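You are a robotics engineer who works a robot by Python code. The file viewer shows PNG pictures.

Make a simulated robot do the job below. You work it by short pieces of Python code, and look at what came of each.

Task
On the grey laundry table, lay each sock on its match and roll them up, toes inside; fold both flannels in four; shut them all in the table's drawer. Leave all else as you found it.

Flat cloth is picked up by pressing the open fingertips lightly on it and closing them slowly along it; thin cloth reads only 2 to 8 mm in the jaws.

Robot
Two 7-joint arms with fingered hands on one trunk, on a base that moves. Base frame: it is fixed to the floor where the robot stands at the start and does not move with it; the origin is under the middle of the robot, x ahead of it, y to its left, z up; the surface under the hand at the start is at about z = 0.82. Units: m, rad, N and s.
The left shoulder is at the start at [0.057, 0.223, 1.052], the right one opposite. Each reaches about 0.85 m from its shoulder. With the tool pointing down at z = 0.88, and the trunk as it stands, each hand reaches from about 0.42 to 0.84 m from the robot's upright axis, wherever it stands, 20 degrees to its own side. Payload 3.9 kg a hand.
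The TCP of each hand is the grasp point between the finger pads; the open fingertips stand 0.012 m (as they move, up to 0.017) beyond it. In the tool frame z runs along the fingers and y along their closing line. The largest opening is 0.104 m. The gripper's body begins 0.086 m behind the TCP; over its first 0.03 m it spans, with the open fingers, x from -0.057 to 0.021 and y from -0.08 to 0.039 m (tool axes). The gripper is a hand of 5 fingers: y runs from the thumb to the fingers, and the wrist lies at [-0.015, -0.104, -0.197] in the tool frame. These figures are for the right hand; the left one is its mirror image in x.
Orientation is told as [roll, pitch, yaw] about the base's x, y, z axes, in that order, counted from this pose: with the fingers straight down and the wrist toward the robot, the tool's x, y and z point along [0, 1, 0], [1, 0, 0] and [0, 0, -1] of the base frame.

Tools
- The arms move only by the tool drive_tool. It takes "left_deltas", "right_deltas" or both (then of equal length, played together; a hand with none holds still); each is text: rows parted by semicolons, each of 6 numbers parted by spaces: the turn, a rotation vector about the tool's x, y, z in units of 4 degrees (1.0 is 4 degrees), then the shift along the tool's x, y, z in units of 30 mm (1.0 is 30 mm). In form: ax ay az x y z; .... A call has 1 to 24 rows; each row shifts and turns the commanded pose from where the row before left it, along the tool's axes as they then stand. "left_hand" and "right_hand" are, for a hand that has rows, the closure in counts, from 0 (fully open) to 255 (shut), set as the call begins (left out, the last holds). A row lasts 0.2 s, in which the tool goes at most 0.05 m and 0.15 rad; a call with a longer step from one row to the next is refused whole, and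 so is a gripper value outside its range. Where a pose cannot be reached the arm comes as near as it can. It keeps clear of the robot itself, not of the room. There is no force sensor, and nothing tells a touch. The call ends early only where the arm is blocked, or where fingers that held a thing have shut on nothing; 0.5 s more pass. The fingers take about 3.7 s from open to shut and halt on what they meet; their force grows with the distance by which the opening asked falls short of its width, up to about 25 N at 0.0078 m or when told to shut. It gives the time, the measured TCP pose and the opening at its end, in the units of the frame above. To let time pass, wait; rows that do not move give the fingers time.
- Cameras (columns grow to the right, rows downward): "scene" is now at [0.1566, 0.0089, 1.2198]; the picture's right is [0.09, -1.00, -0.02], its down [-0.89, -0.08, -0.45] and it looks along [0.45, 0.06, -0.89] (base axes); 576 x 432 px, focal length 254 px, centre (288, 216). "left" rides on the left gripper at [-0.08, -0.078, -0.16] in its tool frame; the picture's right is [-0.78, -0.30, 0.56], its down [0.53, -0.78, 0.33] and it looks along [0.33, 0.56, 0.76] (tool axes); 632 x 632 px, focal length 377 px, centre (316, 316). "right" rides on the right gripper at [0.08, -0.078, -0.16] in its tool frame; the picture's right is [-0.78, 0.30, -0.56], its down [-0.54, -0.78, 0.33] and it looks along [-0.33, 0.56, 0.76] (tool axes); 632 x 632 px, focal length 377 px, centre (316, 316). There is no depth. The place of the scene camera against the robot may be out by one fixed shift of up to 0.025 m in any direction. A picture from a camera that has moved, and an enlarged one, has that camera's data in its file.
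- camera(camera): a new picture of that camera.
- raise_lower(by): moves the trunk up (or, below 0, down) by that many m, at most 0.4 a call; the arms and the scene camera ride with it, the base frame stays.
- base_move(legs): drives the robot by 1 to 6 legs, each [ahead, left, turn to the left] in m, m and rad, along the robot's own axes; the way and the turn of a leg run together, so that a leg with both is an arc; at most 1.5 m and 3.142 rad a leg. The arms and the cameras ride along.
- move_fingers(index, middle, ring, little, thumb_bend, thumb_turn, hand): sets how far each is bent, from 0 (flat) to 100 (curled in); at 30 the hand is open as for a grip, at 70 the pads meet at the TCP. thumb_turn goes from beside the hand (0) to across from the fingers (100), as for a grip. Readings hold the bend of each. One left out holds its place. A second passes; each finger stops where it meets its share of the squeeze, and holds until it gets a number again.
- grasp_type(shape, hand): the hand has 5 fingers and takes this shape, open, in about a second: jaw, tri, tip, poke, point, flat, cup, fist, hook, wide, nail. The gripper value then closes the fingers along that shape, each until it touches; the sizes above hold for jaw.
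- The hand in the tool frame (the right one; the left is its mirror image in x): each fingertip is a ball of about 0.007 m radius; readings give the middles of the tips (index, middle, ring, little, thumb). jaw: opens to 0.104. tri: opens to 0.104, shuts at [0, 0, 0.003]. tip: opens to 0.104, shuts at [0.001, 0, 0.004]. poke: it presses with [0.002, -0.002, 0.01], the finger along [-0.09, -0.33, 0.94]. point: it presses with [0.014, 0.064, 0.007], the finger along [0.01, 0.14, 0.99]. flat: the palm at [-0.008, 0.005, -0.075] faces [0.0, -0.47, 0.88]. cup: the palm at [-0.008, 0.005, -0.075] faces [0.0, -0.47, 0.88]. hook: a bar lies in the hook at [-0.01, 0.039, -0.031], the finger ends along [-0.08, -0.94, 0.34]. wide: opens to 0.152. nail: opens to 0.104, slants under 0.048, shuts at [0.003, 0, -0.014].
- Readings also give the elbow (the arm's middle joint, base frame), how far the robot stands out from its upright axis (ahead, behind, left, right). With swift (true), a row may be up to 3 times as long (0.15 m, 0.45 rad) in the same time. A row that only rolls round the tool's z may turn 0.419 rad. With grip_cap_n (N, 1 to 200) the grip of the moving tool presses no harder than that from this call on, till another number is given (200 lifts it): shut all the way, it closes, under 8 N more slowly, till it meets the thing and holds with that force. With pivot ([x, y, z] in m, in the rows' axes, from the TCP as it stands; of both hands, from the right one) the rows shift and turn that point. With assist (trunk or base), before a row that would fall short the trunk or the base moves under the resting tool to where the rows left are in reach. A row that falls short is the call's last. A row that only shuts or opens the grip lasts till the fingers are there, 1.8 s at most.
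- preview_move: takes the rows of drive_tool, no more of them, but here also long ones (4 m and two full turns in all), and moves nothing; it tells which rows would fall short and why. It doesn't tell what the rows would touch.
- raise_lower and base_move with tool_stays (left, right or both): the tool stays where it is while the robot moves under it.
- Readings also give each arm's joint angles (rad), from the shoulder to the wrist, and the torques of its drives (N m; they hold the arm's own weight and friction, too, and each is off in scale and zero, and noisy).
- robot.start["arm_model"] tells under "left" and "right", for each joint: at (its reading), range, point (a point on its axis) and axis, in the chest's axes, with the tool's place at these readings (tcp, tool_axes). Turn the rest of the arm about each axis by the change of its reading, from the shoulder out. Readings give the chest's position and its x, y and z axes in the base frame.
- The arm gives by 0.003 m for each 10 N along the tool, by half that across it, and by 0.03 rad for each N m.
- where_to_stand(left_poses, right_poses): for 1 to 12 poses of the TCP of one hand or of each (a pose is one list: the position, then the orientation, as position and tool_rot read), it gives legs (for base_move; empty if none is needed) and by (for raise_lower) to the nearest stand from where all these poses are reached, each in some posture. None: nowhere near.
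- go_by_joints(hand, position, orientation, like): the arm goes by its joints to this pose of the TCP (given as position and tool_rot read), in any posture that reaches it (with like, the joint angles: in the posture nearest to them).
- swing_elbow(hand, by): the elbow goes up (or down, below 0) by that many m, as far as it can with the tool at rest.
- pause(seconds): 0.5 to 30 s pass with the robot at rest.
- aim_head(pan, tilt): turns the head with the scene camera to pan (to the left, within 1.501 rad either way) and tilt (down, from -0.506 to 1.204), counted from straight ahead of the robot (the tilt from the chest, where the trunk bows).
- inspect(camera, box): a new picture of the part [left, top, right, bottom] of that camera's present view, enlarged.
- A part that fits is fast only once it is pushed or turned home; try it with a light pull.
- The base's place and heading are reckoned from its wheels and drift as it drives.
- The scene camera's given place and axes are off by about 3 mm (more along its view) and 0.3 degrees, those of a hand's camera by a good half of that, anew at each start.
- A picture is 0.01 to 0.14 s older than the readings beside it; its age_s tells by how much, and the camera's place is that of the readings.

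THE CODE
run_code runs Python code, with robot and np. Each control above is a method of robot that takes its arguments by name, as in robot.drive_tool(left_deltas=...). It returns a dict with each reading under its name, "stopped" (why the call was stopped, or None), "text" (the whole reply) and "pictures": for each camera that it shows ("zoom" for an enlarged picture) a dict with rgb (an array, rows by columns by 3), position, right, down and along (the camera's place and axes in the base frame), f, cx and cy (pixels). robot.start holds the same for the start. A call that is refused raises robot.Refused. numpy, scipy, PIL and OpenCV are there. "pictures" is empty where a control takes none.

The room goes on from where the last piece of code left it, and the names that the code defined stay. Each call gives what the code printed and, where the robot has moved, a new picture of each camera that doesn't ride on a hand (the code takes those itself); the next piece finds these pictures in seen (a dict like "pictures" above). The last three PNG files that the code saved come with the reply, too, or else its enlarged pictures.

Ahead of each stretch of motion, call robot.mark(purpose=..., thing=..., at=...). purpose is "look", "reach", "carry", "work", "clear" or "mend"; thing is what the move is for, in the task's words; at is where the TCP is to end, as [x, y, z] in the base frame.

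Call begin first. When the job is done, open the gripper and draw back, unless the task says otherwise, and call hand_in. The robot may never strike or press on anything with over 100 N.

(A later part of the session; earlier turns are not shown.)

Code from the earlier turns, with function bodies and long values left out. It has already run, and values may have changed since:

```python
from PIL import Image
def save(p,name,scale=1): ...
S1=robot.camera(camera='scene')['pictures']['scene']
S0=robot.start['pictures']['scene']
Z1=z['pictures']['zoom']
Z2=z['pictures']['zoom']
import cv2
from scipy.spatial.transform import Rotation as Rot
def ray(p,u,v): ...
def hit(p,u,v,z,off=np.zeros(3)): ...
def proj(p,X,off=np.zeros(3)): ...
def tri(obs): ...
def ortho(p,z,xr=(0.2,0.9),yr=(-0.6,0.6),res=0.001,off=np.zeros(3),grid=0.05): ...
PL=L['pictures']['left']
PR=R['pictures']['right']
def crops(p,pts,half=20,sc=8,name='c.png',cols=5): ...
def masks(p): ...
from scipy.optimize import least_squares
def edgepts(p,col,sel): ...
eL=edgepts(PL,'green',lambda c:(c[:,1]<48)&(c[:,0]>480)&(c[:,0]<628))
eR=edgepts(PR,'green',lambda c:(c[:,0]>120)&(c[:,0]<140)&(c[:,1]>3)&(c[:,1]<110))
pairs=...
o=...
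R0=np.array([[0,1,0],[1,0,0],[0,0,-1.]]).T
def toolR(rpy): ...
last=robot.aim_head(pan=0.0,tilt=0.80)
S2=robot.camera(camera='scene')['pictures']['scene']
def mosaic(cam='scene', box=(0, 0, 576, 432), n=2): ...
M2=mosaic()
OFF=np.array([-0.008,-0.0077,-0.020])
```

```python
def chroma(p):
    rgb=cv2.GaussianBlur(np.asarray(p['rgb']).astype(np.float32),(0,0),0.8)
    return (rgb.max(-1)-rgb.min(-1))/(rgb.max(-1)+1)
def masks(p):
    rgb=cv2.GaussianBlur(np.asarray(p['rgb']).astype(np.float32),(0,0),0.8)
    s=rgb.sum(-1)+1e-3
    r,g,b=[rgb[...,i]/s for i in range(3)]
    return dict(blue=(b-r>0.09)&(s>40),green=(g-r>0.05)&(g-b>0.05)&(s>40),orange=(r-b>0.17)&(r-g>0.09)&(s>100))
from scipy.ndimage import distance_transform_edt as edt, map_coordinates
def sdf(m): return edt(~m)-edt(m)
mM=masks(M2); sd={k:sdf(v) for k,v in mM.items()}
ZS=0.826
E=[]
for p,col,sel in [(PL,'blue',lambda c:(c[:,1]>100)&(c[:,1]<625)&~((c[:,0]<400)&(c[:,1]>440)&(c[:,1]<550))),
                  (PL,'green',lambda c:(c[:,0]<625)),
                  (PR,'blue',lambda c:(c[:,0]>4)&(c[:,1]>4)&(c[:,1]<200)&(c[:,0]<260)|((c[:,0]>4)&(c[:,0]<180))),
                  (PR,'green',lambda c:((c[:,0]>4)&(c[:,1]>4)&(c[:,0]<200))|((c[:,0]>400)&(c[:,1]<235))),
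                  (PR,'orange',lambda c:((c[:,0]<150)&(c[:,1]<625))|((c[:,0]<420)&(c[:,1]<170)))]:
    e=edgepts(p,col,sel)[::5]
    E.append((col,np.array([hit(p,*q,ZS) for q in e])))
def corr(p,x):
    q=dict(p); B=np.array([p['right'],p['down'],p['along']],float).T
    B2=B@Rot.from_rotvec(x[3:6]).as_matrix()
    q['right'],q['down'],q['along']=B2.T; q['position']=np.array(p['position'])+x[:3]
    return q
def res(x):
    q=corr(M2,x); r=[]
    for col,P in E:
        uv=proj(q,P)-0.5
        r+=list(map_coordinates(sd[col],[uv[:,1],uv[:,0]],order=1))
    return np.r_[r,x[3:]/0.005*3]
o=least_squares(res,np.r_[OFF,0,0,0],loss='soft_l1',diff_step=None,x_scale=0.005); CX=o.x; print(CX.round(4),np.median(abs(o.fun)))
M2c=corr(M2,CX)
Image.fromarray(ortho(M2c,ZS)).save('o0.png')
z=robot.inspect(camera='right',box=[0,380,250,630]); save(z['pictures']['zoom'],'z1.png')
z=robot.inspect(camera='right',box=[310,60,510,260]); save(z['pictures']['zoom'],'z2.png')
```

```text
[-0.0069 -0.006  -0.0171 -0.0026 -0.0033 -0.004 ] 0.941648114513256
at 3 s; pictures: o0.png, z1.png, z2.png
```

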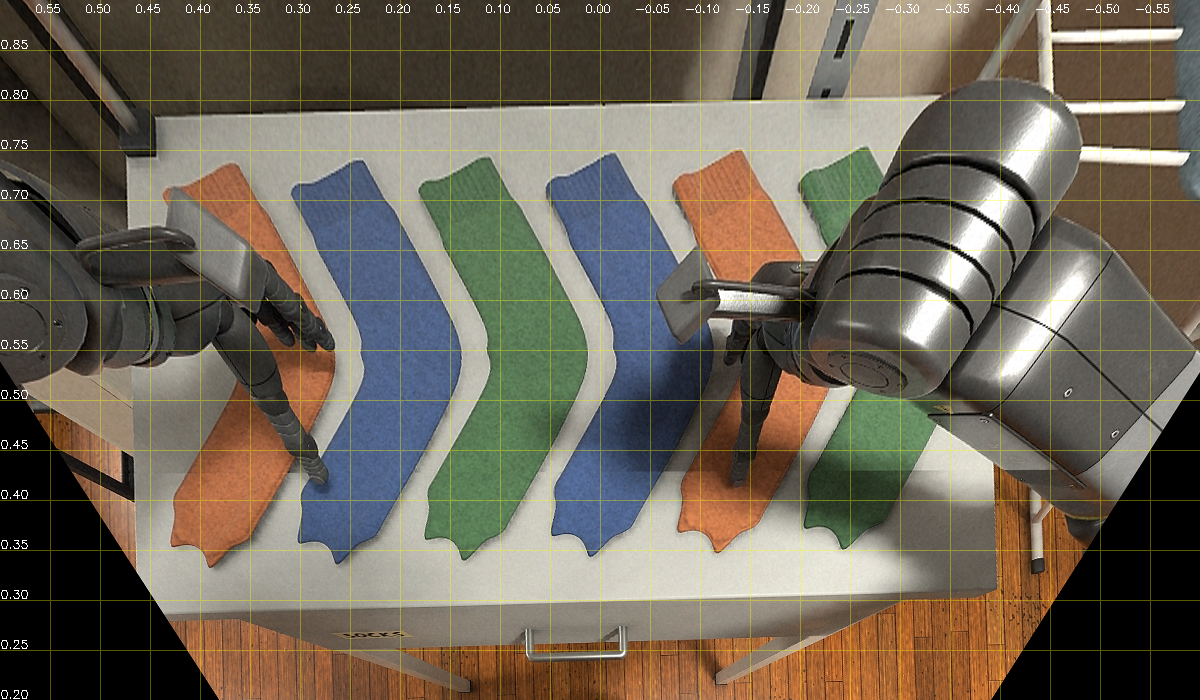

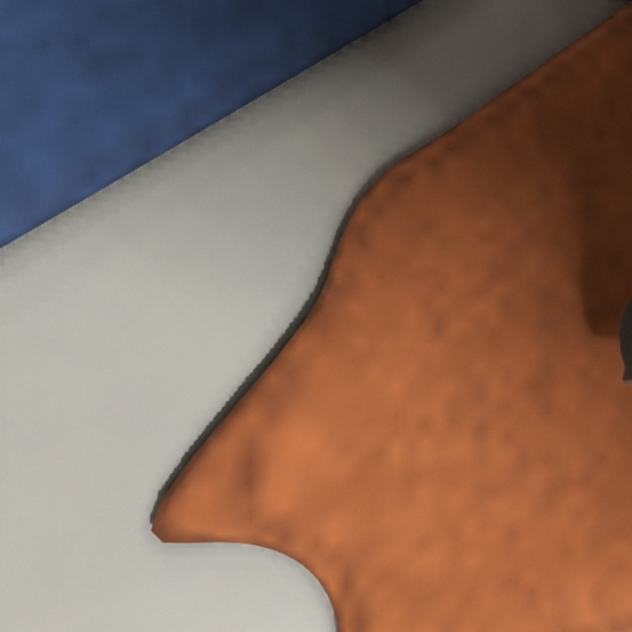

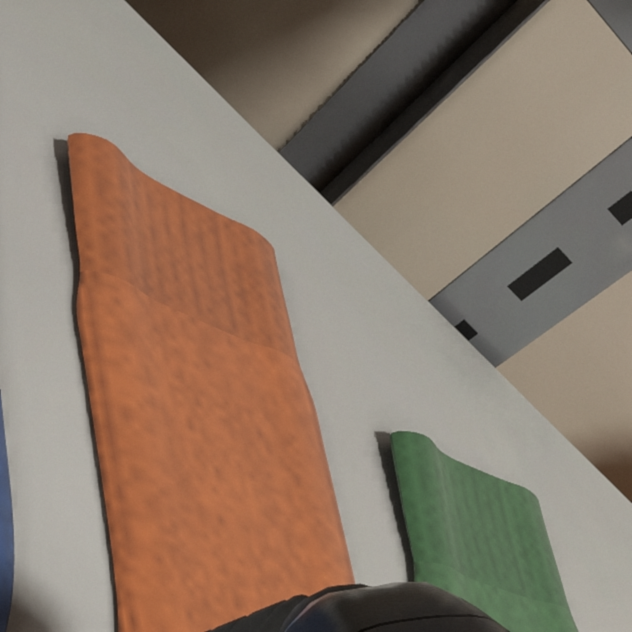

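```python
from scipy.spatial.transform import Slerp
D=np.pi/180
def Rz(a): return Rot.from_euler('z',a).as_matrix()
def ori(yaw=0,pitch=0,roll=0):  # degrees; pitch>0: top of hand leans forward (fingers point back)
    return Rot.from_euler('xyz',[roll*D,pitch*D,yaw*D]).as_matrix()@R0
def rpy(Rm): return Rot.from_matrix(Rm@R0.T).as_euler('xyz')
def meas(h,r=None):
    r=r or last
    return np.array(r[h+'_position'],float),toolR(r[h+'_tool_rot'])
CMD={h:meas(h,robot.start) for h in ['left','right']}
def rows_from(p0,Rm0,poses):
    rows=[];p,Rm=p0,Rm0
    for q,Q in poses:
        w=Rot.from_matrix(Rm.T@Q).as_rotvec()/(4*D); d=Rm.T@(np.array(q)-p)/0.03
        rows.append(' '.join('%.4f'%v for v in np.r_[w,d])); p,Rm=np.array(q,float),Q
    return '; '.join(rows)
def line(a,b,n,ease=False):
    sl=Slerp([0,1],Rot.from_matrix([a[1],b[1]])); out=[]
    for i in range(1,n+1):
        t=i/n
        if ease: t=0.5*t+0.5*(3*t*t-2*t**3)
        out.append((np.array(a[0])*(1-t)+np.array(b[0])*t,sl(t).as_matrix()))
    return out
def prev(h,poses,start=None):
    s=start or meas(h)
    r=robot.preview_move(**{h+'_deltas':rows_from(*s,poses)})
    return r['text']
AM=robot.start['arm_model']
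def fk(h,q,chest=None):
    m=AM[h]; T=np.eye(4); pts=[];axs=[]
    for i in range(7):
        a=np.array(m['axis'][i]);a/=np.linalg.norm(a);p=np.array(m['point'][i])
        pts.append(T[:3,:3]@p+T[:3,3]);axs.append(T[:3,:3]@a)
        Rr=Rot.from_rotvec(a*(q[i]-m['at'][i])).as_matrix(); A=np.eye(4);A[:3,:3]=Rr;A[:3,3]=p-Rr@p; T=T@A
    P=T[:3,:3]@np.array(m['tcp'])+T[:3,3]; Q=T[:3,:3]@np.array(m['tool_axes']).T
    cp,cR=chest or (np.array(last['chest position']),np.array(last['chest axes']).T)
    return cR@P+cp,cR@Q,np.array(pts)@cR.T+cp,np.array(axs)@cR.T
for h in ['left','right']:
    P,Q,pts,_=fk(h,last[h+'_joint angles']); print(P,rpy(Q),pts.round(3))
def ik(h,p,Rm,q0,chest=None,w=0.01):
    rg=np.array(AM[h]['range']); q0=np.clip(q0,rg[:,0]+0.03,rg[:,1]-0.03)
    def f(q):
        P,Q,_,_=fk(h,q,chest); return np.r_[(P-p)*10,Rot.from_matrix(Rm.T@Q).as_rotvec()*2,(q-q0)*w]
    o=least_squares(f,q0,bounds=(rg[:,0]+0.02,rg[:,1]-0.02))
    return o.x,np.linalg.norm(o.fun[:3])/10,np.linalg.norm(o.fun[3:6])/2
for h,p,yw in [('left',(0.39,0.0,0.845),-28),('left',(0.44,0.0,0.845),-28),('left',(0.44,-0.2,0.845),-28),('left',(0.44,0.25,0.845),-28),('right',(0.69,0.0,0.845),26),('right',(0.74,0.14,0.845),26),('right',(0.74,0.25,0.845),26)]:
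    q,e1,e2=ik(h,np.array(p),ori(yw),np.array(last[h+'_joint angles']))
    print(h,p,yw,q.round(2),round(e1,4),round(e2,3),prev(h,line(meas(h),(p,ori(yw)),6)))
```

```text
[0.45579545 0.24866359 0.87310645] [-0.00252415  0.00066599  0.00233784] [[0.057 0.153 1.052]
 [0.057 0.223 1.052]
 [0.096 0.305 1.015]
 [0.205 0.492 0.934]
 [0.264 0.425 0.977]
 [0.351 0.264 1.07 ]
 [0.384 0.264 1.026]]
[ 0.47230784 -0.13389033  0.84230733] [0.00041805 0.00016911 0.00110791] [[ 0.057 -0.154  1.052]
 [ 0.057 -0.223  1.052]
 [ 0.123 -0.288  1.019]
 [ 0.291 -0.427  0.945]
 [ 0.329 -0.34   0.973]
 [ 0.368 -0.149  1.04 ]
 [ 0.401 -0.149  0.996]]
left (0.39, 0.0, 0.845) -28 [ 1.14  0.35 -1.04  2.3   0.67 -1.83  0.96] 0.0 0.0 every row is in reach
left fingertips at the last pose, as now bent (base frame): [[0.437, -0.033, 0.843], [0.446, -0.019, 0.842], [0.455, -0.004, 0.846], [0.46, 0.011, 0.865], [0.337, 0.027, 0.844]]
left (0.44, 0.0, 0.845) -28 [ 1.16  0.36 -1.    2.14  0.69 -1.73  0.84] 0.0 0.0 every row is in reach
left fingertips at the last pose, as now bent (base frame): [[0.488, -0.033, 0.843], [0.497, -0.019, 0.842], [0.505, -0.004, 0.846], [0.51, 0.01, 0.865], [0.387, 0.027, 0.844]]
left (0.44, -0.2, 0.845) -28 [ 1.29 -0.2  -1.19  1.6   0.52 -1.68  0.95] 0.0 0.0 left hand would fall short: row 5, 6 (row 5: the arm would meet the other arm; short by 0.006 m and 0.0 rad; the last pose is in reach with the trunk moved by -0.15 m; with assist the robot looks for a place from which the rows are in reach)
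left fingertips at the last pose, as now bent (base frame): [[0.488, -0.233, 0.843], [0.497, -0.219, 0.842], [0.505, -0.204, 0.846], [0.51, -0.19, 0.865], [0.387, -0.173, 0.844]]
left (0.44, 0.25, 0.845) -28 [ 0.79  1.16 -0.51  2.24  1.17 -1.3   0.37] 0.0 0.0 every row is in reach
left fingertips at the last pose, as now bent (base frame): [[0.487, 0.217, 0.843], [0.496, 0.231, 0.842], [0.505, 0.246, 0.846], [0.51, 0.26, 0.865], [0.387, 0.277, 0.844]]
right (0.69, 0.0, 0.845) 26 [ 1.49  0.14 -1.08  1.02 -2.23  1.19 -2.82] 0.0 0.0 every row is in reach
right fingertips at the last pose, as now bent (base frame): [[0.739, 0.03, 0.844], [0.747, 0.016, 0.843], [0.754, 0.0, 0.847], [0.759, -0.014, 0.866], [0.636, -0.026, 0.844]]
right (0.74, 0.14, 0.845) 26 [ 1.7  -0.38 -1.54  0.19 -1.73  0.81 -2.98] 0.0201 0.092 right hand would fall short: row 6 (row 6: joint 2, 7 at its end (1 is at the shoulder); short by 0.037 m and 0.035 rad; no clear posture reaches the last pose from here; it does with the base 0.1 m ahead and 0.0 to the left; with assist the robot looks for a place from which the rows are in reach)
right fingertips at the last pose, as now bent (base frame): [[0.789, 0.17, 0.844], [0.797, 0.155, 0.843], [0.804, 0.14, 0.847], [0.809, 0.126, 0.866], [0.686, 0.114, 0.845]]
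right (0.74, 0.25, 0.845) 26 [ 1.67 -0.38 -1.57  0.42 -1.95  0.69 -2.63] 0.0594 0.237 right hand would fall short: row 5, 6 (row 5: joint 2 at its end (1 is at the shoulder); short by 0.024 m and 0.017 rad; no clear posture reaches the last pose from here; it does with the base 0.2 m ahead and 0.0 to the left; with assist the robot looks for a place from which the rows are in reach)
right fingertips at the last pose, as now bent (base frame): [[0.788, 0.28, 0.844], [0.797, 0.265, 0.843], [0.804, 0.25, 0.847], [0.809, 0.236, 0.866], [0.686, 0.224, 0.845]]
at 3 s; pictures: scene
```

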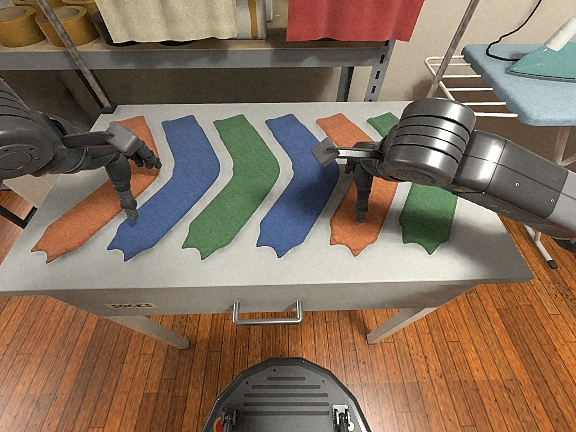

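```python
S1c=corr(S1,CX); Z1c=corr(Z1,CX); Z2c=corr(Z2,CX)
bl=hit(Z1c,135,374,0.833); br=hit(Z2c,427,362,0.833); print(bl,br)
def hitplane(p,u,v,P0,n):
    o,d=ray(p,u,v); return o+d*((P0-o)@n)/(d@n)
t=(bl-br); t[2]=0; t/=np.linalg.norm(t); nrm=np.array([t[1],-t[0],0]); print(t,nrm,np.degrees(np.arctan2(nrm[1],nrm[0])))
for nm,p,uv in [('railL',Z1c,(45,93)),('railR',Z2c,(495,88)),('rail top',Z2c,(440,80)),('rail bot',Z2c,(440,97)),('beige TL',Z1c,(172,76)),('beige TR',Z1c,(482,73)),('beige BL',Z1c,(199,244)),('beige BR',Z1c,(481,233)),('red TL',Z2c,(85,73)),('red TR',Z2c,(385,72)),('red BL',Z2c,(74,240)),('red BR',Z2c,(353,239))]:
    print(nm,hitplane(p,*uv,bl,nrm).round(3))
# stereo S1/M2 for flannel lower corners and shelf
for nm,(p,a),b in [('beige BL',(Z1c,(199,244)),(228,85)),('beige BR',(Z1c,(481,233)),(472,76)),('red BL',(Z2c,(74,240)),(573,82)),('red BR',(Z2c,(353,239)),(820,82))]:
    print(nm,tri([ray(p,*a),ray(M2c,*b)]))
def outlines(p,z,col,xr=(0.3,0.8),yr=(-0.40,0.47),minarea=3000):
    im=ortho(p,z,xr=xr,yr=yr,grid=0); m=masks({'rgb':im})[col].astype(np.uint8)
    m=cv2.morphologyEx(m,cv2.MORPH_OPEN,np.ones((3,3)))
    cs,_=cv2.findContours(m,cv2.RETR_EXTERNAL,cv2.CHAIN_APPROX_NONE)
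    return [np.c_[xr[1]-k[:,0,1]*0.001,yr[1]-k[:,0,0]*0.001] for k in cs if cv2.contourArea(k)>minarea]
G3=[c for c in outlines(M2c,ZS,'green') if c[:,1].mean()>0][0]
for x in np.arange(0.35,0.75,0.025):
    s=G3[abs(G3[:,0]-x)<0.0011]; print(round(x,3),s[:,1].min().round(3),s[:,1].max().round(3))
Image.fromarray(ortho(M2c,ZS,xr=(0.3,0.8),yr=(-0.12,0.32),res=0.0005,grid=0.025)).save('o0.png')
```

```text
[0.75622501 0.45661691 0.833     ] [ 0.78190523 -0.36521427  0.833     ]
[-0.03123231  0.99951215  0.        ] [0.99951215 0.03123231 0.        ] 1.7897706877959314
railL [0.756 0.455 1.119]
railR [ 0.782 -0.364  1.12 ]
rail top [ 0.78  -0.314  1.127]
rail bot [ 0.78  -0.318  1.113]
beige TL [0.76  0.347 1.133]
beige TR [0.768 0.092 1.135]
beige BL [0.759 0.361 0.978]
beige BR [0.767 0.103 0.986]
red TL [ 0.771 -0.01   1.135]
red TR [ 0.779 -0.265  1.135]
red BL [ 0.771 -0.001  0.978]
red BR [ 0.779 -0.264  0.976]
beige BL (array([0.72560932, 0.33896877, 0.99490116]), [np.float64(0.00014312589896513096), np.float64(0.00014312589896500034)])
beige BR (array([0.75500222, 0.10146698, 0.99209582]), [np.float64(0.0012104088283058378), np.float64(0.001210408828305742)])
red BL (array([ 7.44169562e-01, -9.40818574e-04,  9.90994883e-01]), [np.float64(0.000534398189574663), np.float64(0.0005343981895746587)])
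red BR (array([ 0.7588118 , -0.2555068 ,  0.98583178]), [np.float64(5.799751974210779e-05), np.float64(5.799751974205575e-05)])
0.35 0.124 0.141
0.375 0.094 0.174
0.4 0.079 0.171
0.425 0.065 0.164
0.45 0.051 0.15
0.475 0.039 0.135
0.5 0.026 0.122
0.525 0.017 0.111
0.55 0.014 0.112
0.575 0.02 0.115
0.6 0.032 0.127
0.625 0.045 0.141
0.65 0.058 0.154
0.675 0.071 0.164
0.7 0.086 0.176
0.725 0.102 0.151
at 3 s; pictures: o0.png
```

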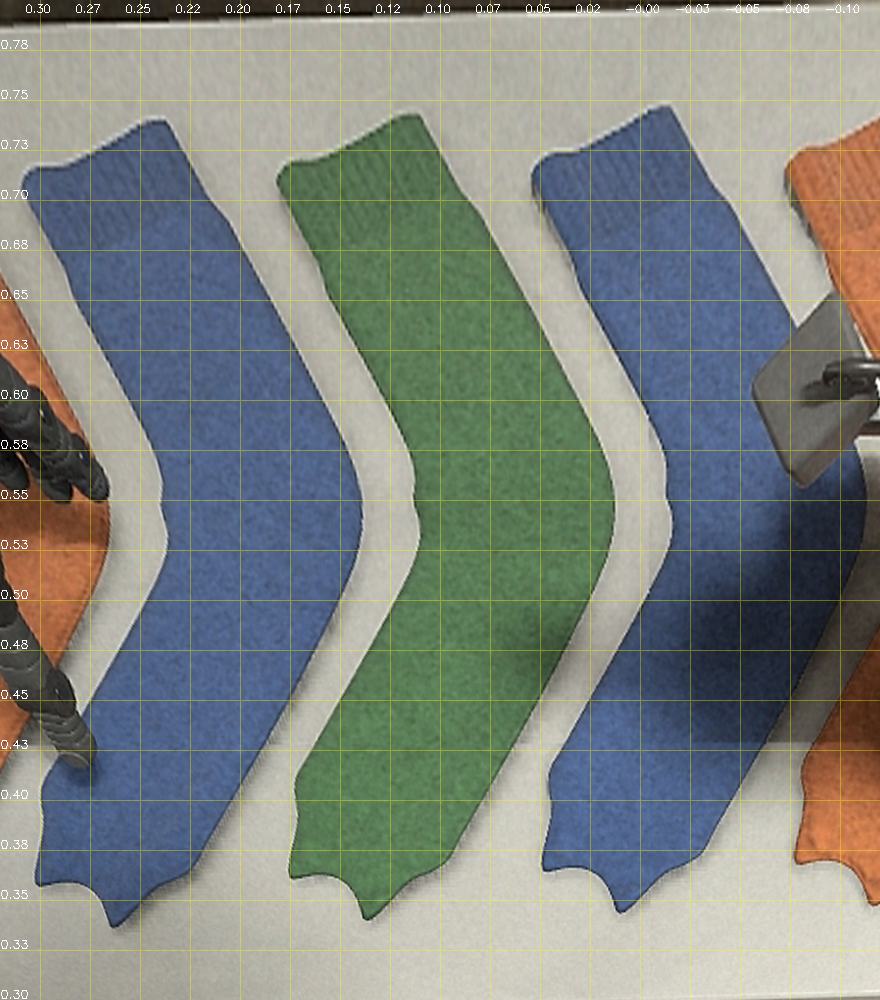

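```python
LOG=[]
def nsteps(a,b,v=0.03,w=0.11):
    return int(max(1,np.ceil(np.linalg.norm(np.array(a[0])-np.array(b[0]))/v),np.ceil(Rot.from_matrix(a[1].T@b[1]).magnitude()/w)))
def spline(way,n):
    # smooth path through way poses (first is the start), n rows, eased at both ends
    from scipy.interpolate import PchipInterpolator
    P=np.array([w[0] for w in way],float)
    d=[max(np.linalg.norm(P[i+1]-P[i]),0.27*Rot.from_matrix(way[i][1].T@way[i+1][1]).magnitude(),1e-4) for i in range(len(way)-1)]
    s=np.r_[0,np.cumsum(d)];s/=s[-1]
    f=PchipInterpolator(s,P); sl=Slerp(s,Rot.from_matrix([w[1] for w in way])); out=[]
    for i in range(1,n+1):
        t=i/n; t=min(1,0.5*t+0.5*(3*t*t-2*t**3)); out.append((f(t),sl(t).as_matrix()))
    return out
def status(r,hs=('left','right')):
    for h in hs:
        p,Rm=meas(h,r)
        print(h,'pos',p.round(4),'err mm',((p-CMD[h][0])*1000).round(1),'rot err deg',round(Rot.from_matrix(CMD[h][1].T@Rm).magnitude()/D,2),'rpy',(np.array(r[h+'_tool_rot'])/D).round(1),'w',r[h+'_width'],'bend',r[h+'_bend'],'q',r[h+'_joint angles'],'tq',r[h+'_joint torques'])
    if r['stopped']: print('STOPPED',r['stopped'])
def go(left=None,right=None,lh=None,rh=None,quiet=False,check=False,**kw):
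    global last
    P={'left':left,'right':right}; hs=[h for h in P if P[h] is not None]
    n=max(len(P[h]) for h in hs)
    for h in hs: P[h]=list(P[h])+[P[h][-1]]*(n-len(P[h]))
    if check:
        t=robot.preview_move(**{h+'_deltas':rows_from(*CMD[h],P[h][:24]) for h in hs})['text']
        if 'fall short' in t: print(t); raise RuntimeError('would fall short')
    for i in range(0,n,24):
        a={h+'_deltas':rows_from(*CMD[h],P[h][i:i+24]) for h in hs}
        if i==0:
            if lh is not None: a['left_hand']=int(lh)
            if rh is not None: a['right_hand']=int(rh)
        r=robot.drive_tool(**a,**kw); last=r; LOG.append(r)
        for h in hs: CMD[h]=(np.array(P[h][i:i+24][-1][0],float),P[h][i:i+24][-1][1])
        if r['stopped']:
            print(r['text']); status(r,hs)
            for h in hs: CMD[h]=meas(h,r)
            raise RuntimeError('stopped')
    if not quiet: status(r,hs)
    return r
def tips(h,r=None):
    r=r or last; p,Rm=meas(h,r); return p+np.array(r[h+'_fingertips'])@Rm.T
def cam(c): 
    p=robot.camera(camera=c)['pictures'][c]
    return corr(p,CX) if c=='scene' else p
def V(*a): return np.array(a,float)
STEP=V(0.0038,-0.1265,0)
YF,YL=-28.4,27.0
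uf=V(np.cos(YF*D),np.sin(YF*D),0); ul=V(np.cos(YL*D),np.sin(YL*D),0)
def toe(i): return V(0.357,0.152,0)+STEP*(i-3)
def cuff(i): return V(0.727,0.143,0)+STEP*(i-3)
Z=V(0,0,1)
gL=toe(4)+uf*0.052; gR=cuff(4)-ul*0.052
print(gL,gR)
robot.mark(purpose='reach',thing='right blue sock',at=list(gL+Z*0.841))
pl=spline([CMD['left'],((CMD['left'][0]+gL+Z*0.862)/2+Z*0.015,ori(YF/2)),(gL+Z*0.862,ori(YF))],11)
pr=spline([CMD['right'],(CMD['right'][0]+V(0.03,0.01,0.025),ori(4)),(gR-ul*0.05+Z*0.875,ori(YL*0.85)),(gR+Z*0.862,ori(YL))],11)
r=go(pl,pr,108,108,check=True)
print(r['left_fingertips'],r['right_fingertips'])
PL2=cam('left');PR2=cam('right'); save(PL2,'l.png'); save(PR2,'r.png')
Image.fromarray(np.vstack([ortho(PL2,ZS,xr=(0.28,0.85),yr=(-0.4,0.4)),ortho(PR2,ZS,xr=(0.28,0.85),yr=(-0.4,0.4))])).save('o.png')
```

```text
[0.40654173 0.00076754 0.        ] [ 0.68446766 -0.00710751  0.        ]
left pos [4.058e-01 2.000e-04 8.632e-01] err mm [-0.7 -0.6  1.2] rot err deg 0.31 rpy [ -0.3   0.1 -28.4] w 0.0603 bend [47.0, 47.0, 47.0, 48.0, 47.0, 100.0] q [1.272, 0.389, -1.077, 2.258, 0.789, -1.768, 1.007] tq [14.42, -0.5, 5.42, 0.74, -0.68, 0.58, 0.04]
right pos [ 0.6838 -0.0069  0.8639] err mm [-0.7  0.2  1.9] rot err deg 0.3 rpy [ 0.   0.1 27.3] w 0.0598 bend [47.0, 47.0, 47.0, 48.0, 47.0, 100.0] q [1.531, 0.188, -1.119, 1.087, -2.161, 1.215, -2.805] tq [26.8, 0.0, 4.32, 2.15, -0.11, -0.57, 0.13]
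[[-0.0057, 0.0367, 0.0039], [0.0105, 0.0383, 0.0039], [0.0271, 0.0383, 0.0006], [0.0424, 0.0363, -0.011], [0.0, -0.0373, 0.0026]] [[0.0056, 0.0367, 0.0041], [-0.0105, 0.0373, 0.0037], [-0.0271, 0.0379, 0.0001], [-0.0418, 0.0366, -0.0115], [-0.0001, -0.0381, 0.003]]
at 6 s; pictures: scene, l.png, r.png, o.png
```

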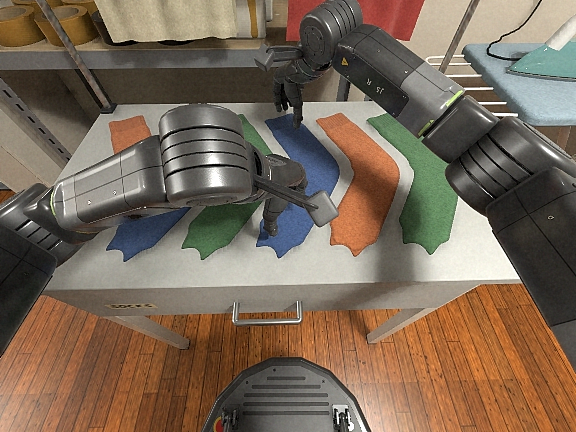

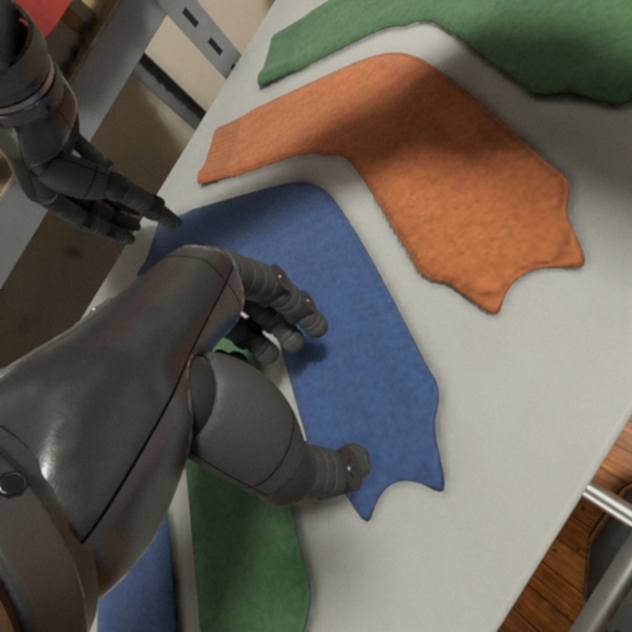

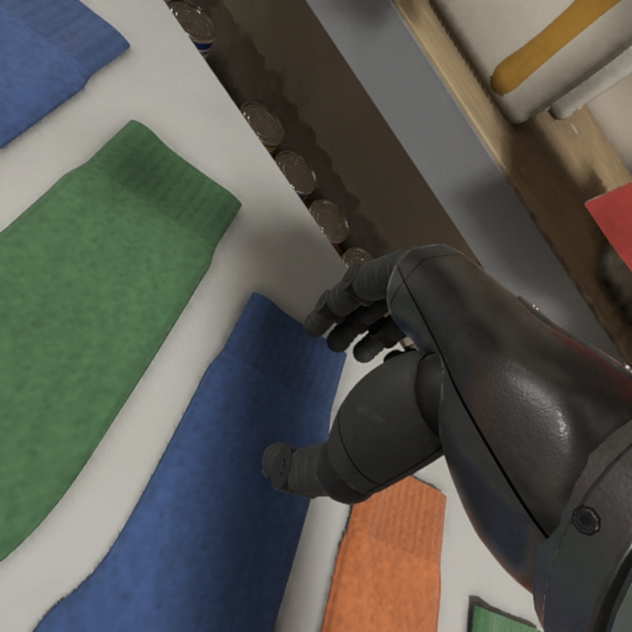

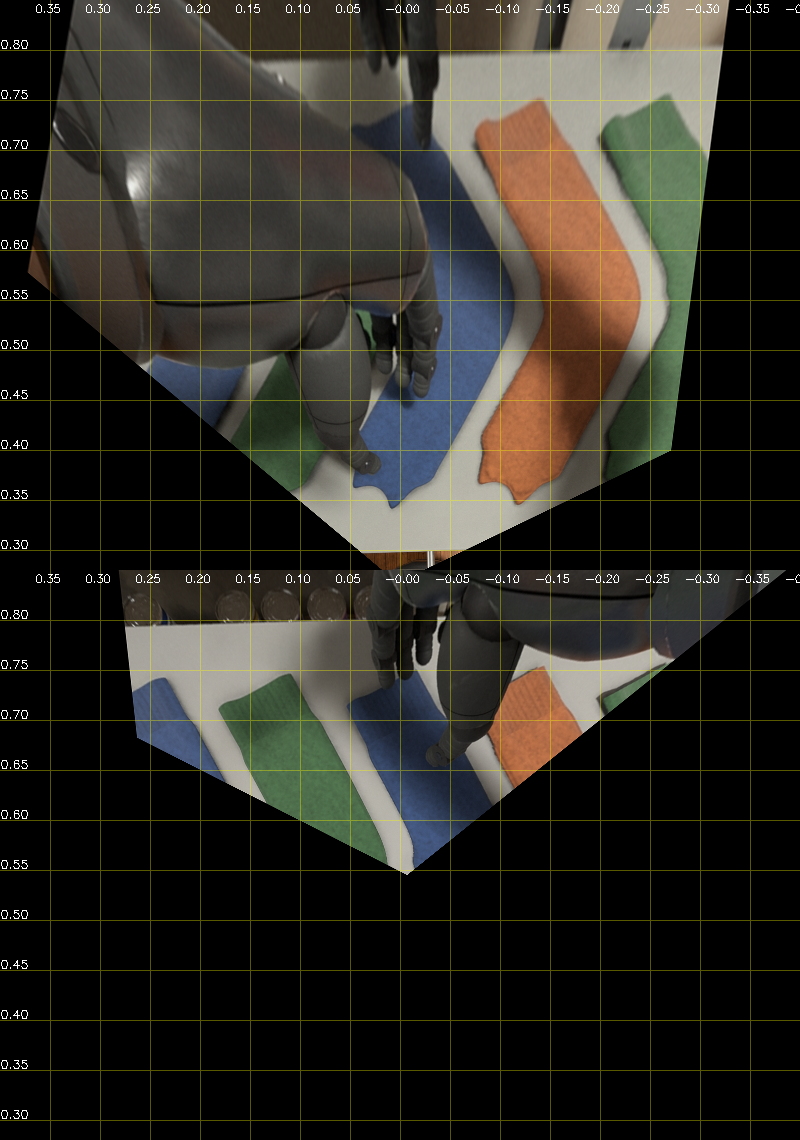

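```python
def backedge(p,z,ys):
    out=[]
    g=np.asarray(p['rgb']).astype(np.float32).mean(-1)
    for y in ys:
        xs=np.arange(0.775,0.83,0.0002); uv=proj(p,np.c_[xs,np.full_like(xs,y),np.full_like(xs,z)])-0.5
        v=map_coordinates(g,[uv[:,1],uv[:,0]],order=1); d=np.convolve(np.gradient(v),np.ones(9)/9,'same'); out.append(xs[10+np.argmin(d[10:-10])]+0.031*(y-0.15))
    return np.median(out).round(4)
for z in [0.816,0.82,0.824]:
    print(z,'PL',backedge(PL,z,np.arange(0.1,0.25,0.01)),'PR2',backedge(PR2,z,np.arange(0.08,0.25,0.01)),'PR',backedge(PR,z,np.arange(-0.12,-0.02,0.01)),'PL2',backedge(PL2,z,np.arange(-0.12,-0.05,0.01)),'M2',backedge(M2c,z,np.arange(0.05,0.25,0.01)))
for nm,obs in [('g3 cuff R',[(PL,371,45),(PR2,241,204)]),('b2 cuff R',[(PL,269.5,143.3),(PR2,129,46)]),('o5 toe L',[(PR,61,593),(PL2,496,314)]),('b4 cuff L',[(PR2,254,293),(M2c,529,243)]),('b4 toe',[(PL2,443,490),(M2c,559,515)])]:
    print(nm,tri([ray(*o) for o in obs]))
```

```text
0.816 PL 0.8138 PR2 0.8089 PR 0.8122 PL2 0.8138 M2 0.808
0.82 PL 0.8058 PR2 0.8046 PR 0.8031 PL2 0.804 M2 0.8015
0.824 PL 0.7978 PR2 0.8 PR 0.7939 PL2 0.7941 M2 0.7949
g3 cuff R (array([0.74880607, 0.11177813, 0.82383203]), [np.float64(0.0006783777636388402), np.float64(0.0006783777636388001)])
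b2 cuff R (array([0.74511705, 0.23951715, 0.82276663]), [np.float64(0.0009114889706257282), np.float64(0.0009114889706258348)])
o5 toe L (array([ 0.3678349 , -0.07928137,  0.82326043]), [np.float64(0.0002995576157486547), np.float64(0.00029955761574864754)])
b4 cuff L (array([0.71484423, 0.05411026, 0.82527911]), [np.float64(0.0007990453686468273), np.float64(0.0007990453686468144)])
b4 toe (array([0.34111645, 0.0079986 , 0.83270489]), [np.float64(0.0010547144401632184), np.float64(0.0010547144401631332)])
at 6 s; pictures: none, as the robot has not moved
```

```python
ZT=0.8205
def down(h,z,n=5):
    p,Rm=CMD[h]; return line(CMD[h],(V(p[0],p[1],z),Rm),n,ease=True)
r=go(down('left',0.8322),down('right',0.8316))
print(tips('left').round(4),tips('right').round(4))
save(cam('left'),'l.png'); save(cam('right'),'r.png')
```

```text
left pos [0.4052 0.001  0.8338] err mm [-1.3  0.2  1.6] rot err deg 0.29 rpy [ -0.3   0.  -28.4] w 0.0604 bend [47.0, 47.0, 47.0, 48.0, 47.0, 100.0] q [1.21, 0.417, -1.126, 2.258, 0.71, -1.709, 0.997] tq [13.61, -0.33, 5.07, 1.02, -0.63, 0.48, 0.06]
right pos [ 0.6835 -0.0076  0.8339] err mm [-1.  -0.5  2.3] rot err deg 0.27 rpy [ 0.   0.  27.3] w 0.0598 bend [47.0, 47.0, 47.0, 48.0, 47.0, 100.0] q [1.508, 0.206, -1.187, 1.089, -2.149, 1.141, -2.782] tq [24.17, -0.23, 3.98, 1.29, -0.22, -0.44, 0.15]
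[[ 0.4348 -0.0215  0.8299]
 [ 0.4439 -0.008   0.8298]
 [ 0.4518  0.0066  0.8331]
 [ 0.4573  0.0211  0.8446]
 [ 0.3724  0.0187  0.8312]] [[ 7.136e-01  1.420e-02  8.298e-01]
 [ 7.215e-01  2.000e-04  8.302e-01]
 [ 7.296e-01 -1.430e-02  8.338e-01]
 [ 7.352e-01 -2.800e-02  8.454e-01]
 [ 6.497e-01 -2.510e-02  8.309e-01]]
at 8 s; pictures: scene, l.png, r.png
```

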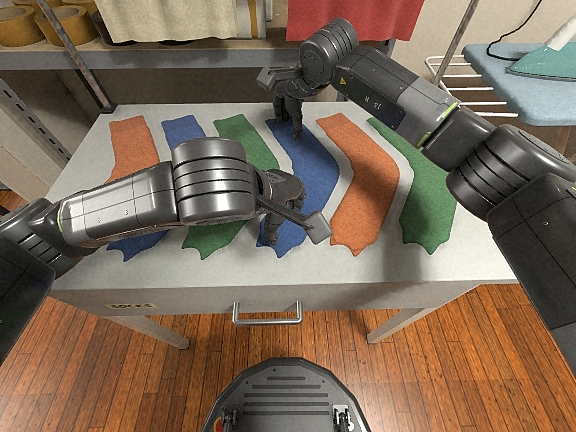

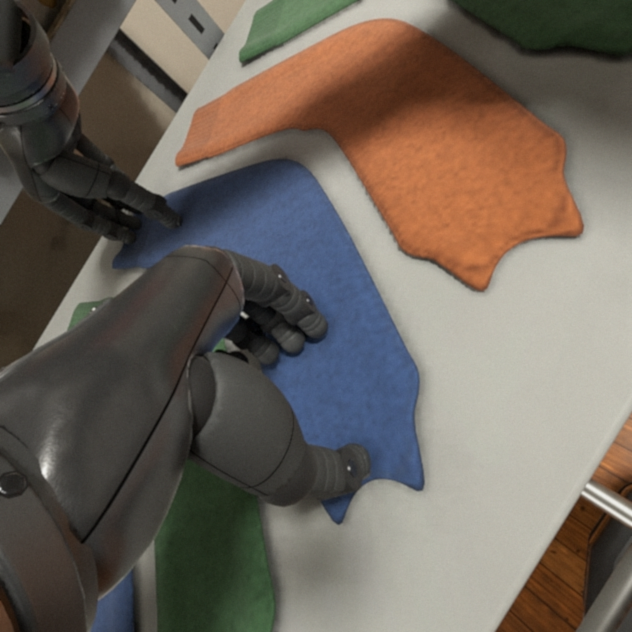

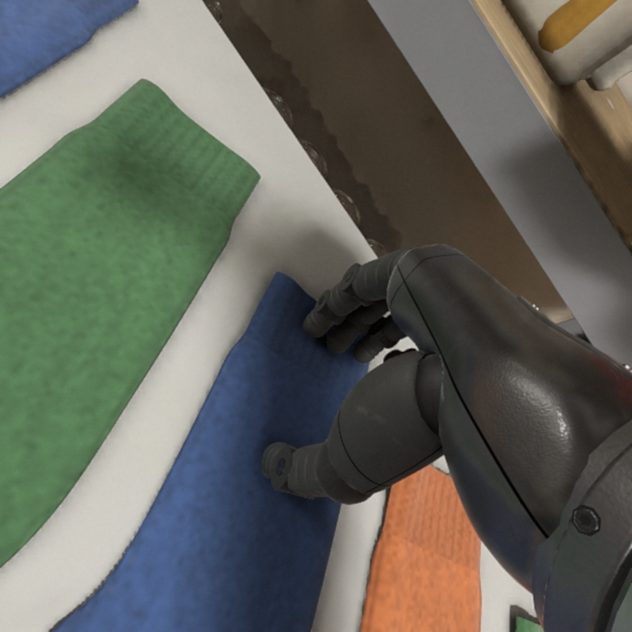

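```python
def pinch_path(h,shift,dz=-0.002,n=11):
    p,Rm=CMD[h]; return [(p+shift*min(1,i/(n-1))+Z*dz*min(1,i/1.0),Rm) for i in range(1,n+1)]
r=go(pinch_path('left',uf*0.026),pinch_path('right',-ul*0.026),255,255)
print(tips('left').round(4),tips('right').round(4))
save(cam('left'),'l.png'); save(cam('right'),'r.png')
```

```text
left pos [ 0.429  -0.0114  0.8331] err mm [-0.4  0.2  2.9] rot err deg 0.19 rpy [  0.1   0.1 -28.3] w 0.0 bend [69.0, 71.0, 72.0, 45.0, 69.0, 100.0] q [1.229, 0.379, -1.129, 2.157, 0.705, -1.674, 0.953] tq [13.71, -0.7, 4.53, 0.52, -0.3, 0.17, 0.04]
right pos [ 0.6607 -0.0189  0.834 ] err mm [-0.6  0.   4.4] rot err deg 0.22 rpy [ 0.   0.  27.2] w 0.0009 bend [70.0, 71.0, 72.0, 44.0, 67.0, 100.0] q [1.484, 0.286, -1.192, 1.244, -2.164, 1.178, -2.71] tq [21.54, 0.53, 3.29, 1.3, -0.2, -0.22, 0.16]
[[ 0.4292 -0.0179  0.8293]
 [ 0.4377 -0.0023  0.8293]
 [ 0.4419  0.0126  0.8321]
 [ 0.4865  0.0063  0.8455]
 [ 0.4187 -0.0058  0.8298]] [[ 0.6611 -0.0104  0.8297]
 [ 0.6695 -0.0263  0.8303]
 [ 0.6724 -0.043   0.8337]
 [ 0.7184 -0.0379  0.8471]
 [ 0.6484 -0.0263  0.8304]]
at 11 s; pictures: scene, l.png, r.png
```

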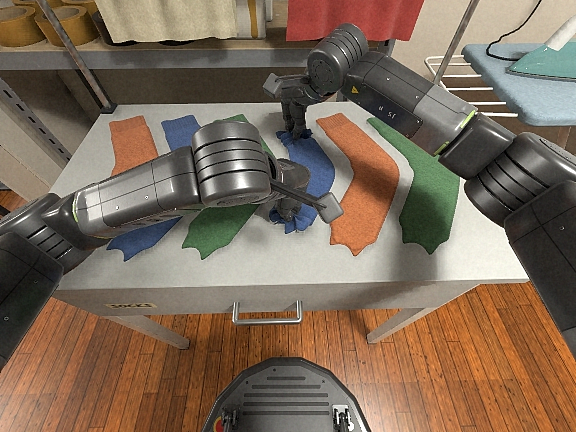

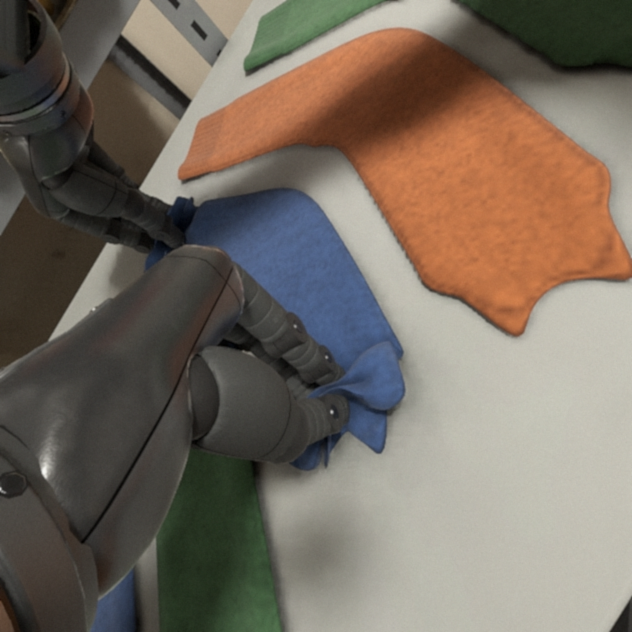

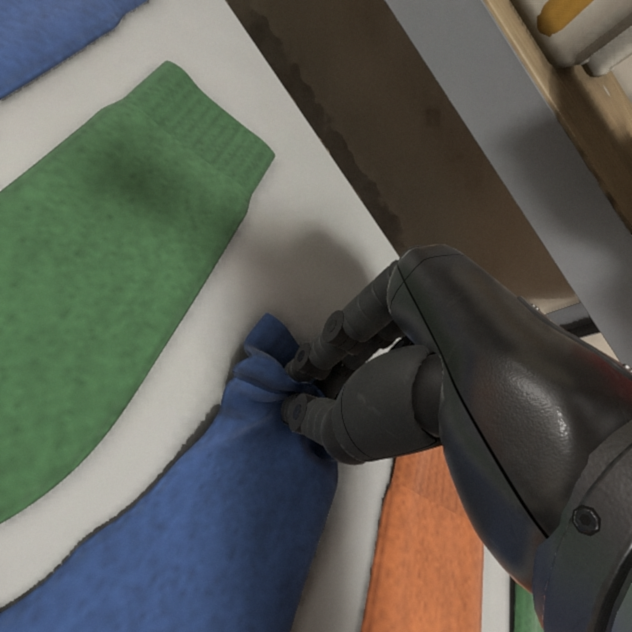

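```python
def zoom(c,box,name=None):
    z=robot.inspect(camera=c,box=[int(v) for v in box])['pictures']['zoom']
    if name: save(z,name)
    return corr(z,CX) if c=='scene' else z
def side(ps,name,h=None):
    ims=[np.asarray(p['rgb'] if isinstance(p,dict) else p).astype(np.uint8) for p in ps]
    h=h or max(i.shape[0] for i in ims)
    Image.fromarray(np.hstack([cv2.resize(i,(int(i.shape[1]*h/i.shape[0]),h),interpolation=cv2.INTER_CUBIC) for i in ims])).save(name)
side([zoom('left',[260,310,440,490]),zoom('right',[190,290,370,470])],'z.png')
G0={h:CMD[h] for h in CMD}
robot.mark(purpose='carry',thing='right blue sock',at=list(CMD['left'][0]+V(0,0.253,0)))
r=go(line(CMD['left'],(CMD['left'][0]+Z*0.07,CMD['left'][1]),7,True),line(CMD['right'],(CMD['right'][0]+Z*0.07,CMD['right'][1]),7,True))
side([cam('left'),cam('right')],'lr.png')
zoom('scene',[190,70,430,250],'s.png');
```

```text
left pos [ 0.4286 -0.0116  0.9014] err mm [-0.8 -0.   1.2] rot err deg 0.27 rpy [  0.1   0.2 -28.3] w 0.0 bend [69.0, 71.0, 72.0, 48.0, 69.0, 100.0] q [1.367, 0.326, -1.026, 2.149, 0.866, -1.798, 0.969] tq [15.09, -1.66, 5.37, 0.59, -0.67, 0.44, 0.13]
right pos [ 0.6603 -0.0194  0.9007] err mm [-1.  -0.5  1.1] rot err deg 0.27 rpy [ 0.1  0.1 27.2] w 0.0 bend [68.0, 71.0, 72.0, 50.0, 68.0, 100.0] q [1.595, 0.278, -1.161, 1.239, -2.089, 1.279, -2.724] tq [25.71, 0.51, 4.21, 1.41, -0.28, -0.63, 0.12]
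at 13 s; pictures: scene, z.png, lr.png, s.png
```

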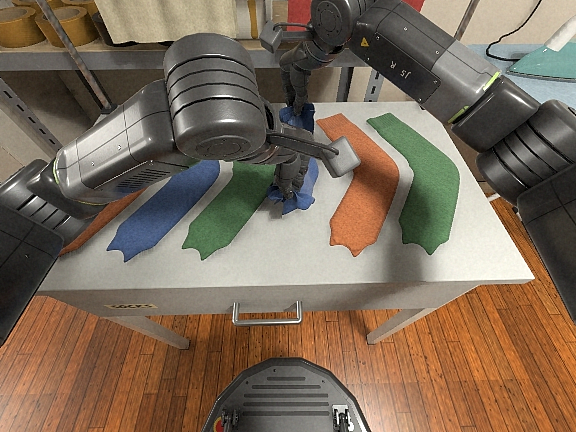

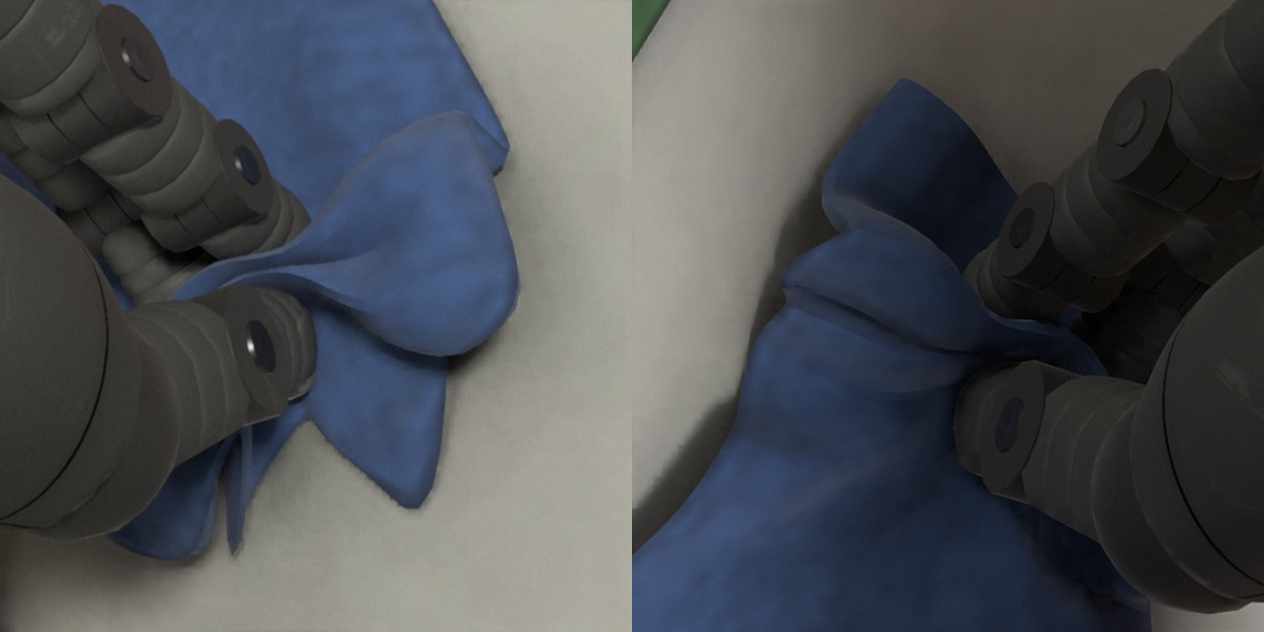

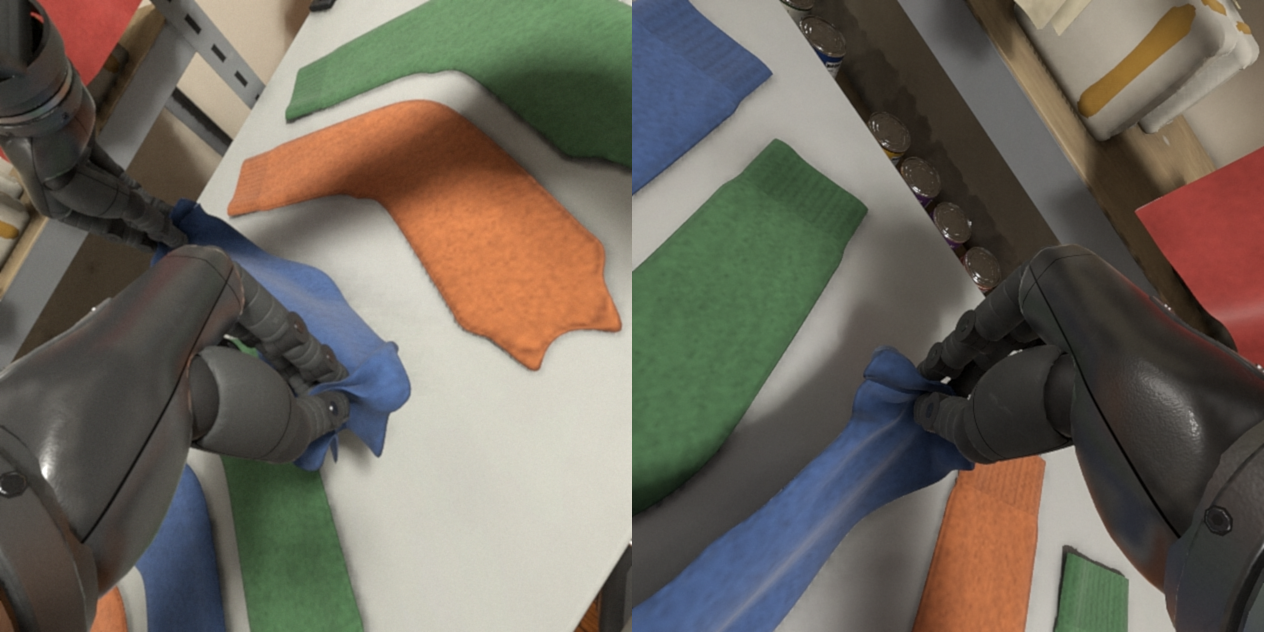

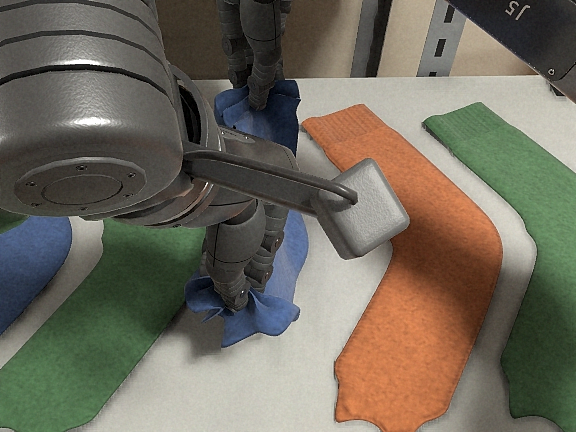

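```python
A=cam('left');B=cam('right');C=zoom('scene',[190,70,430,250])
for z in [0.825,0.84,0.855,0.87]:
    print(z,'L',[hit(A,*q,z).round(3) for q in [(270,245),(325,272),(360,320)]],'S',[hit(C,*q,z).round(3) for q in [(302,215),(308,245),(295,280)]],'R',[hit(B,*q,z).round(3) for q in [(225,520),(170,620)]])
side([zoom('left',[150,150,450,450]),zoom('right',[0,330,300,630])],'z.png')
```

```text
0.825 L [array([ 0.625, -0.068,  0.825]), array([ 0.542, -0.071,  0.825]), array([ 0.485, -0.052,  0.825])] S [array([ 0.581, -0.066,  0.825]), array([ 0.543, -0.069,  0.825]), array([ 0.503, -0.055,  0.825])] R [array([ 0.611, -0.062,  0.825]), array([ 0.563, -0.077,  0.825])]
0.84 L [array([ 0.605, -0.067,  0.84 ]), array([ 0.528, -0.07 ,  0.84 ]), array([ 0.475, -0.052,  0.84 ])] S [array([ 0.565, -0.063,  0.84 ]), array([ 0.529, -0.066,  0.84 ]), array([ 0.49 , -0.053,  0.84 ])] R [array([ 0.607, -0.057,  0.84 ]), array([ 0.563, -0.071,  0.84 ])]
0.855 L [array([ 0.586, -0.066,  0.855]), array([ 0.514, -0.068,  0.855]), array([ 0.464, -0.051,  0.855])] S [array([ 0.549, -0.061,  0.855]), array([ 0.514, -0.064,  0.855]), array([ 0.477, -0.051,  0.855])] R [array([ 0.604, -0.052,  0.855]), array([ 0.562, -0.065,  0.855])]
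0.87 L [array([ 0.567, -0.064,  0.87 ]), array([ 0.5  , -0.066,  0.87 ]), array([ 0.454, -0.051,  0.87 ])] S [array([ 0.533, -0.059,  0.87 ]), array([ 0.499, -0.061,  0.87 ]), array([ 0.463, -0.049,  0.87 ])] R [array([ 0.6  , -0.047,  0.87 ]), array([ 0.562, -0.059,  0.87 ])]
at 13 s; pictures: z.png
```

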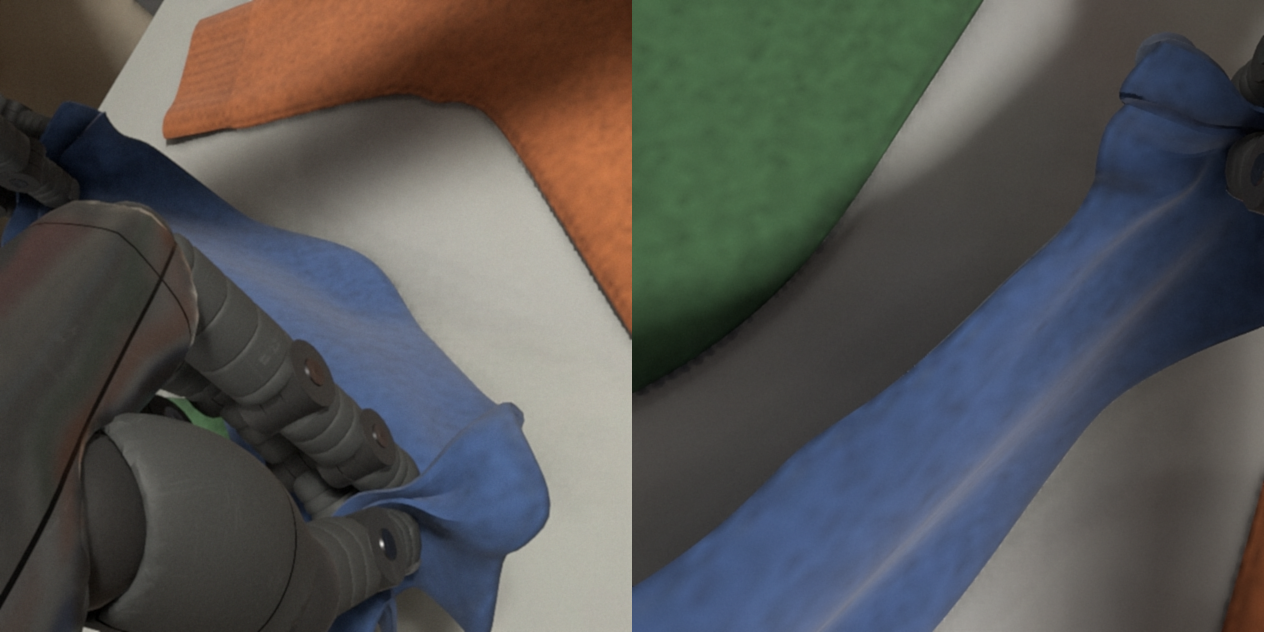

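```python
def shift(h,d,n,ease=True): return line(CMD[h],(CMD[h][0]+np.array(d,float),CMD[h][1]),n,ease)
def resync(r,before):
    global last
    for h in CMD:
        p0,Q0=meas(h,before); p1,Q1=meas(h,r); dR=Q1@Q0.T
        CMD[h]=(p1+dR@(CMD[h][0]-p0),dR@CMD[h][1])
    last=r; LOG.append(r)
def base(legs,**kw):
    b=last; r=robot.base_move(legs=legs,**kw); resync(r,b)
    print('base',r['robot x, y, heading'],r['stopped'],r['left_position'],r['right_position']); return r
go(shift('left',[-0.012,0,0.032],3),shift('right',[-0.012,0,0.032],3),quiet=True)
base([[-0.006,0.196,0.0]])
A=cam('left');B=cam('right');C=corr(mosaic(),CX)
side([A,B],'lr.png')
Image.fromarray(ortho(C,ZS)).save('o0.png')
Image.fromarray(np.hstack([ortho(A,ZS,xr=(0.28,0.85),yr=(-0.1,0.5)),ortho(B,ZS,xr=(0.28,0.85),yr=(-0.1,0.5))])).save('o.png')
```

```text
base [-0.0012, 0.1929, 0.004] None [0.4122, 0.1814, 0.933] [0.6432, 0.1742, 0.9331]
at 17 s; pictures: scene, lr.png, o0.png, o.png
```

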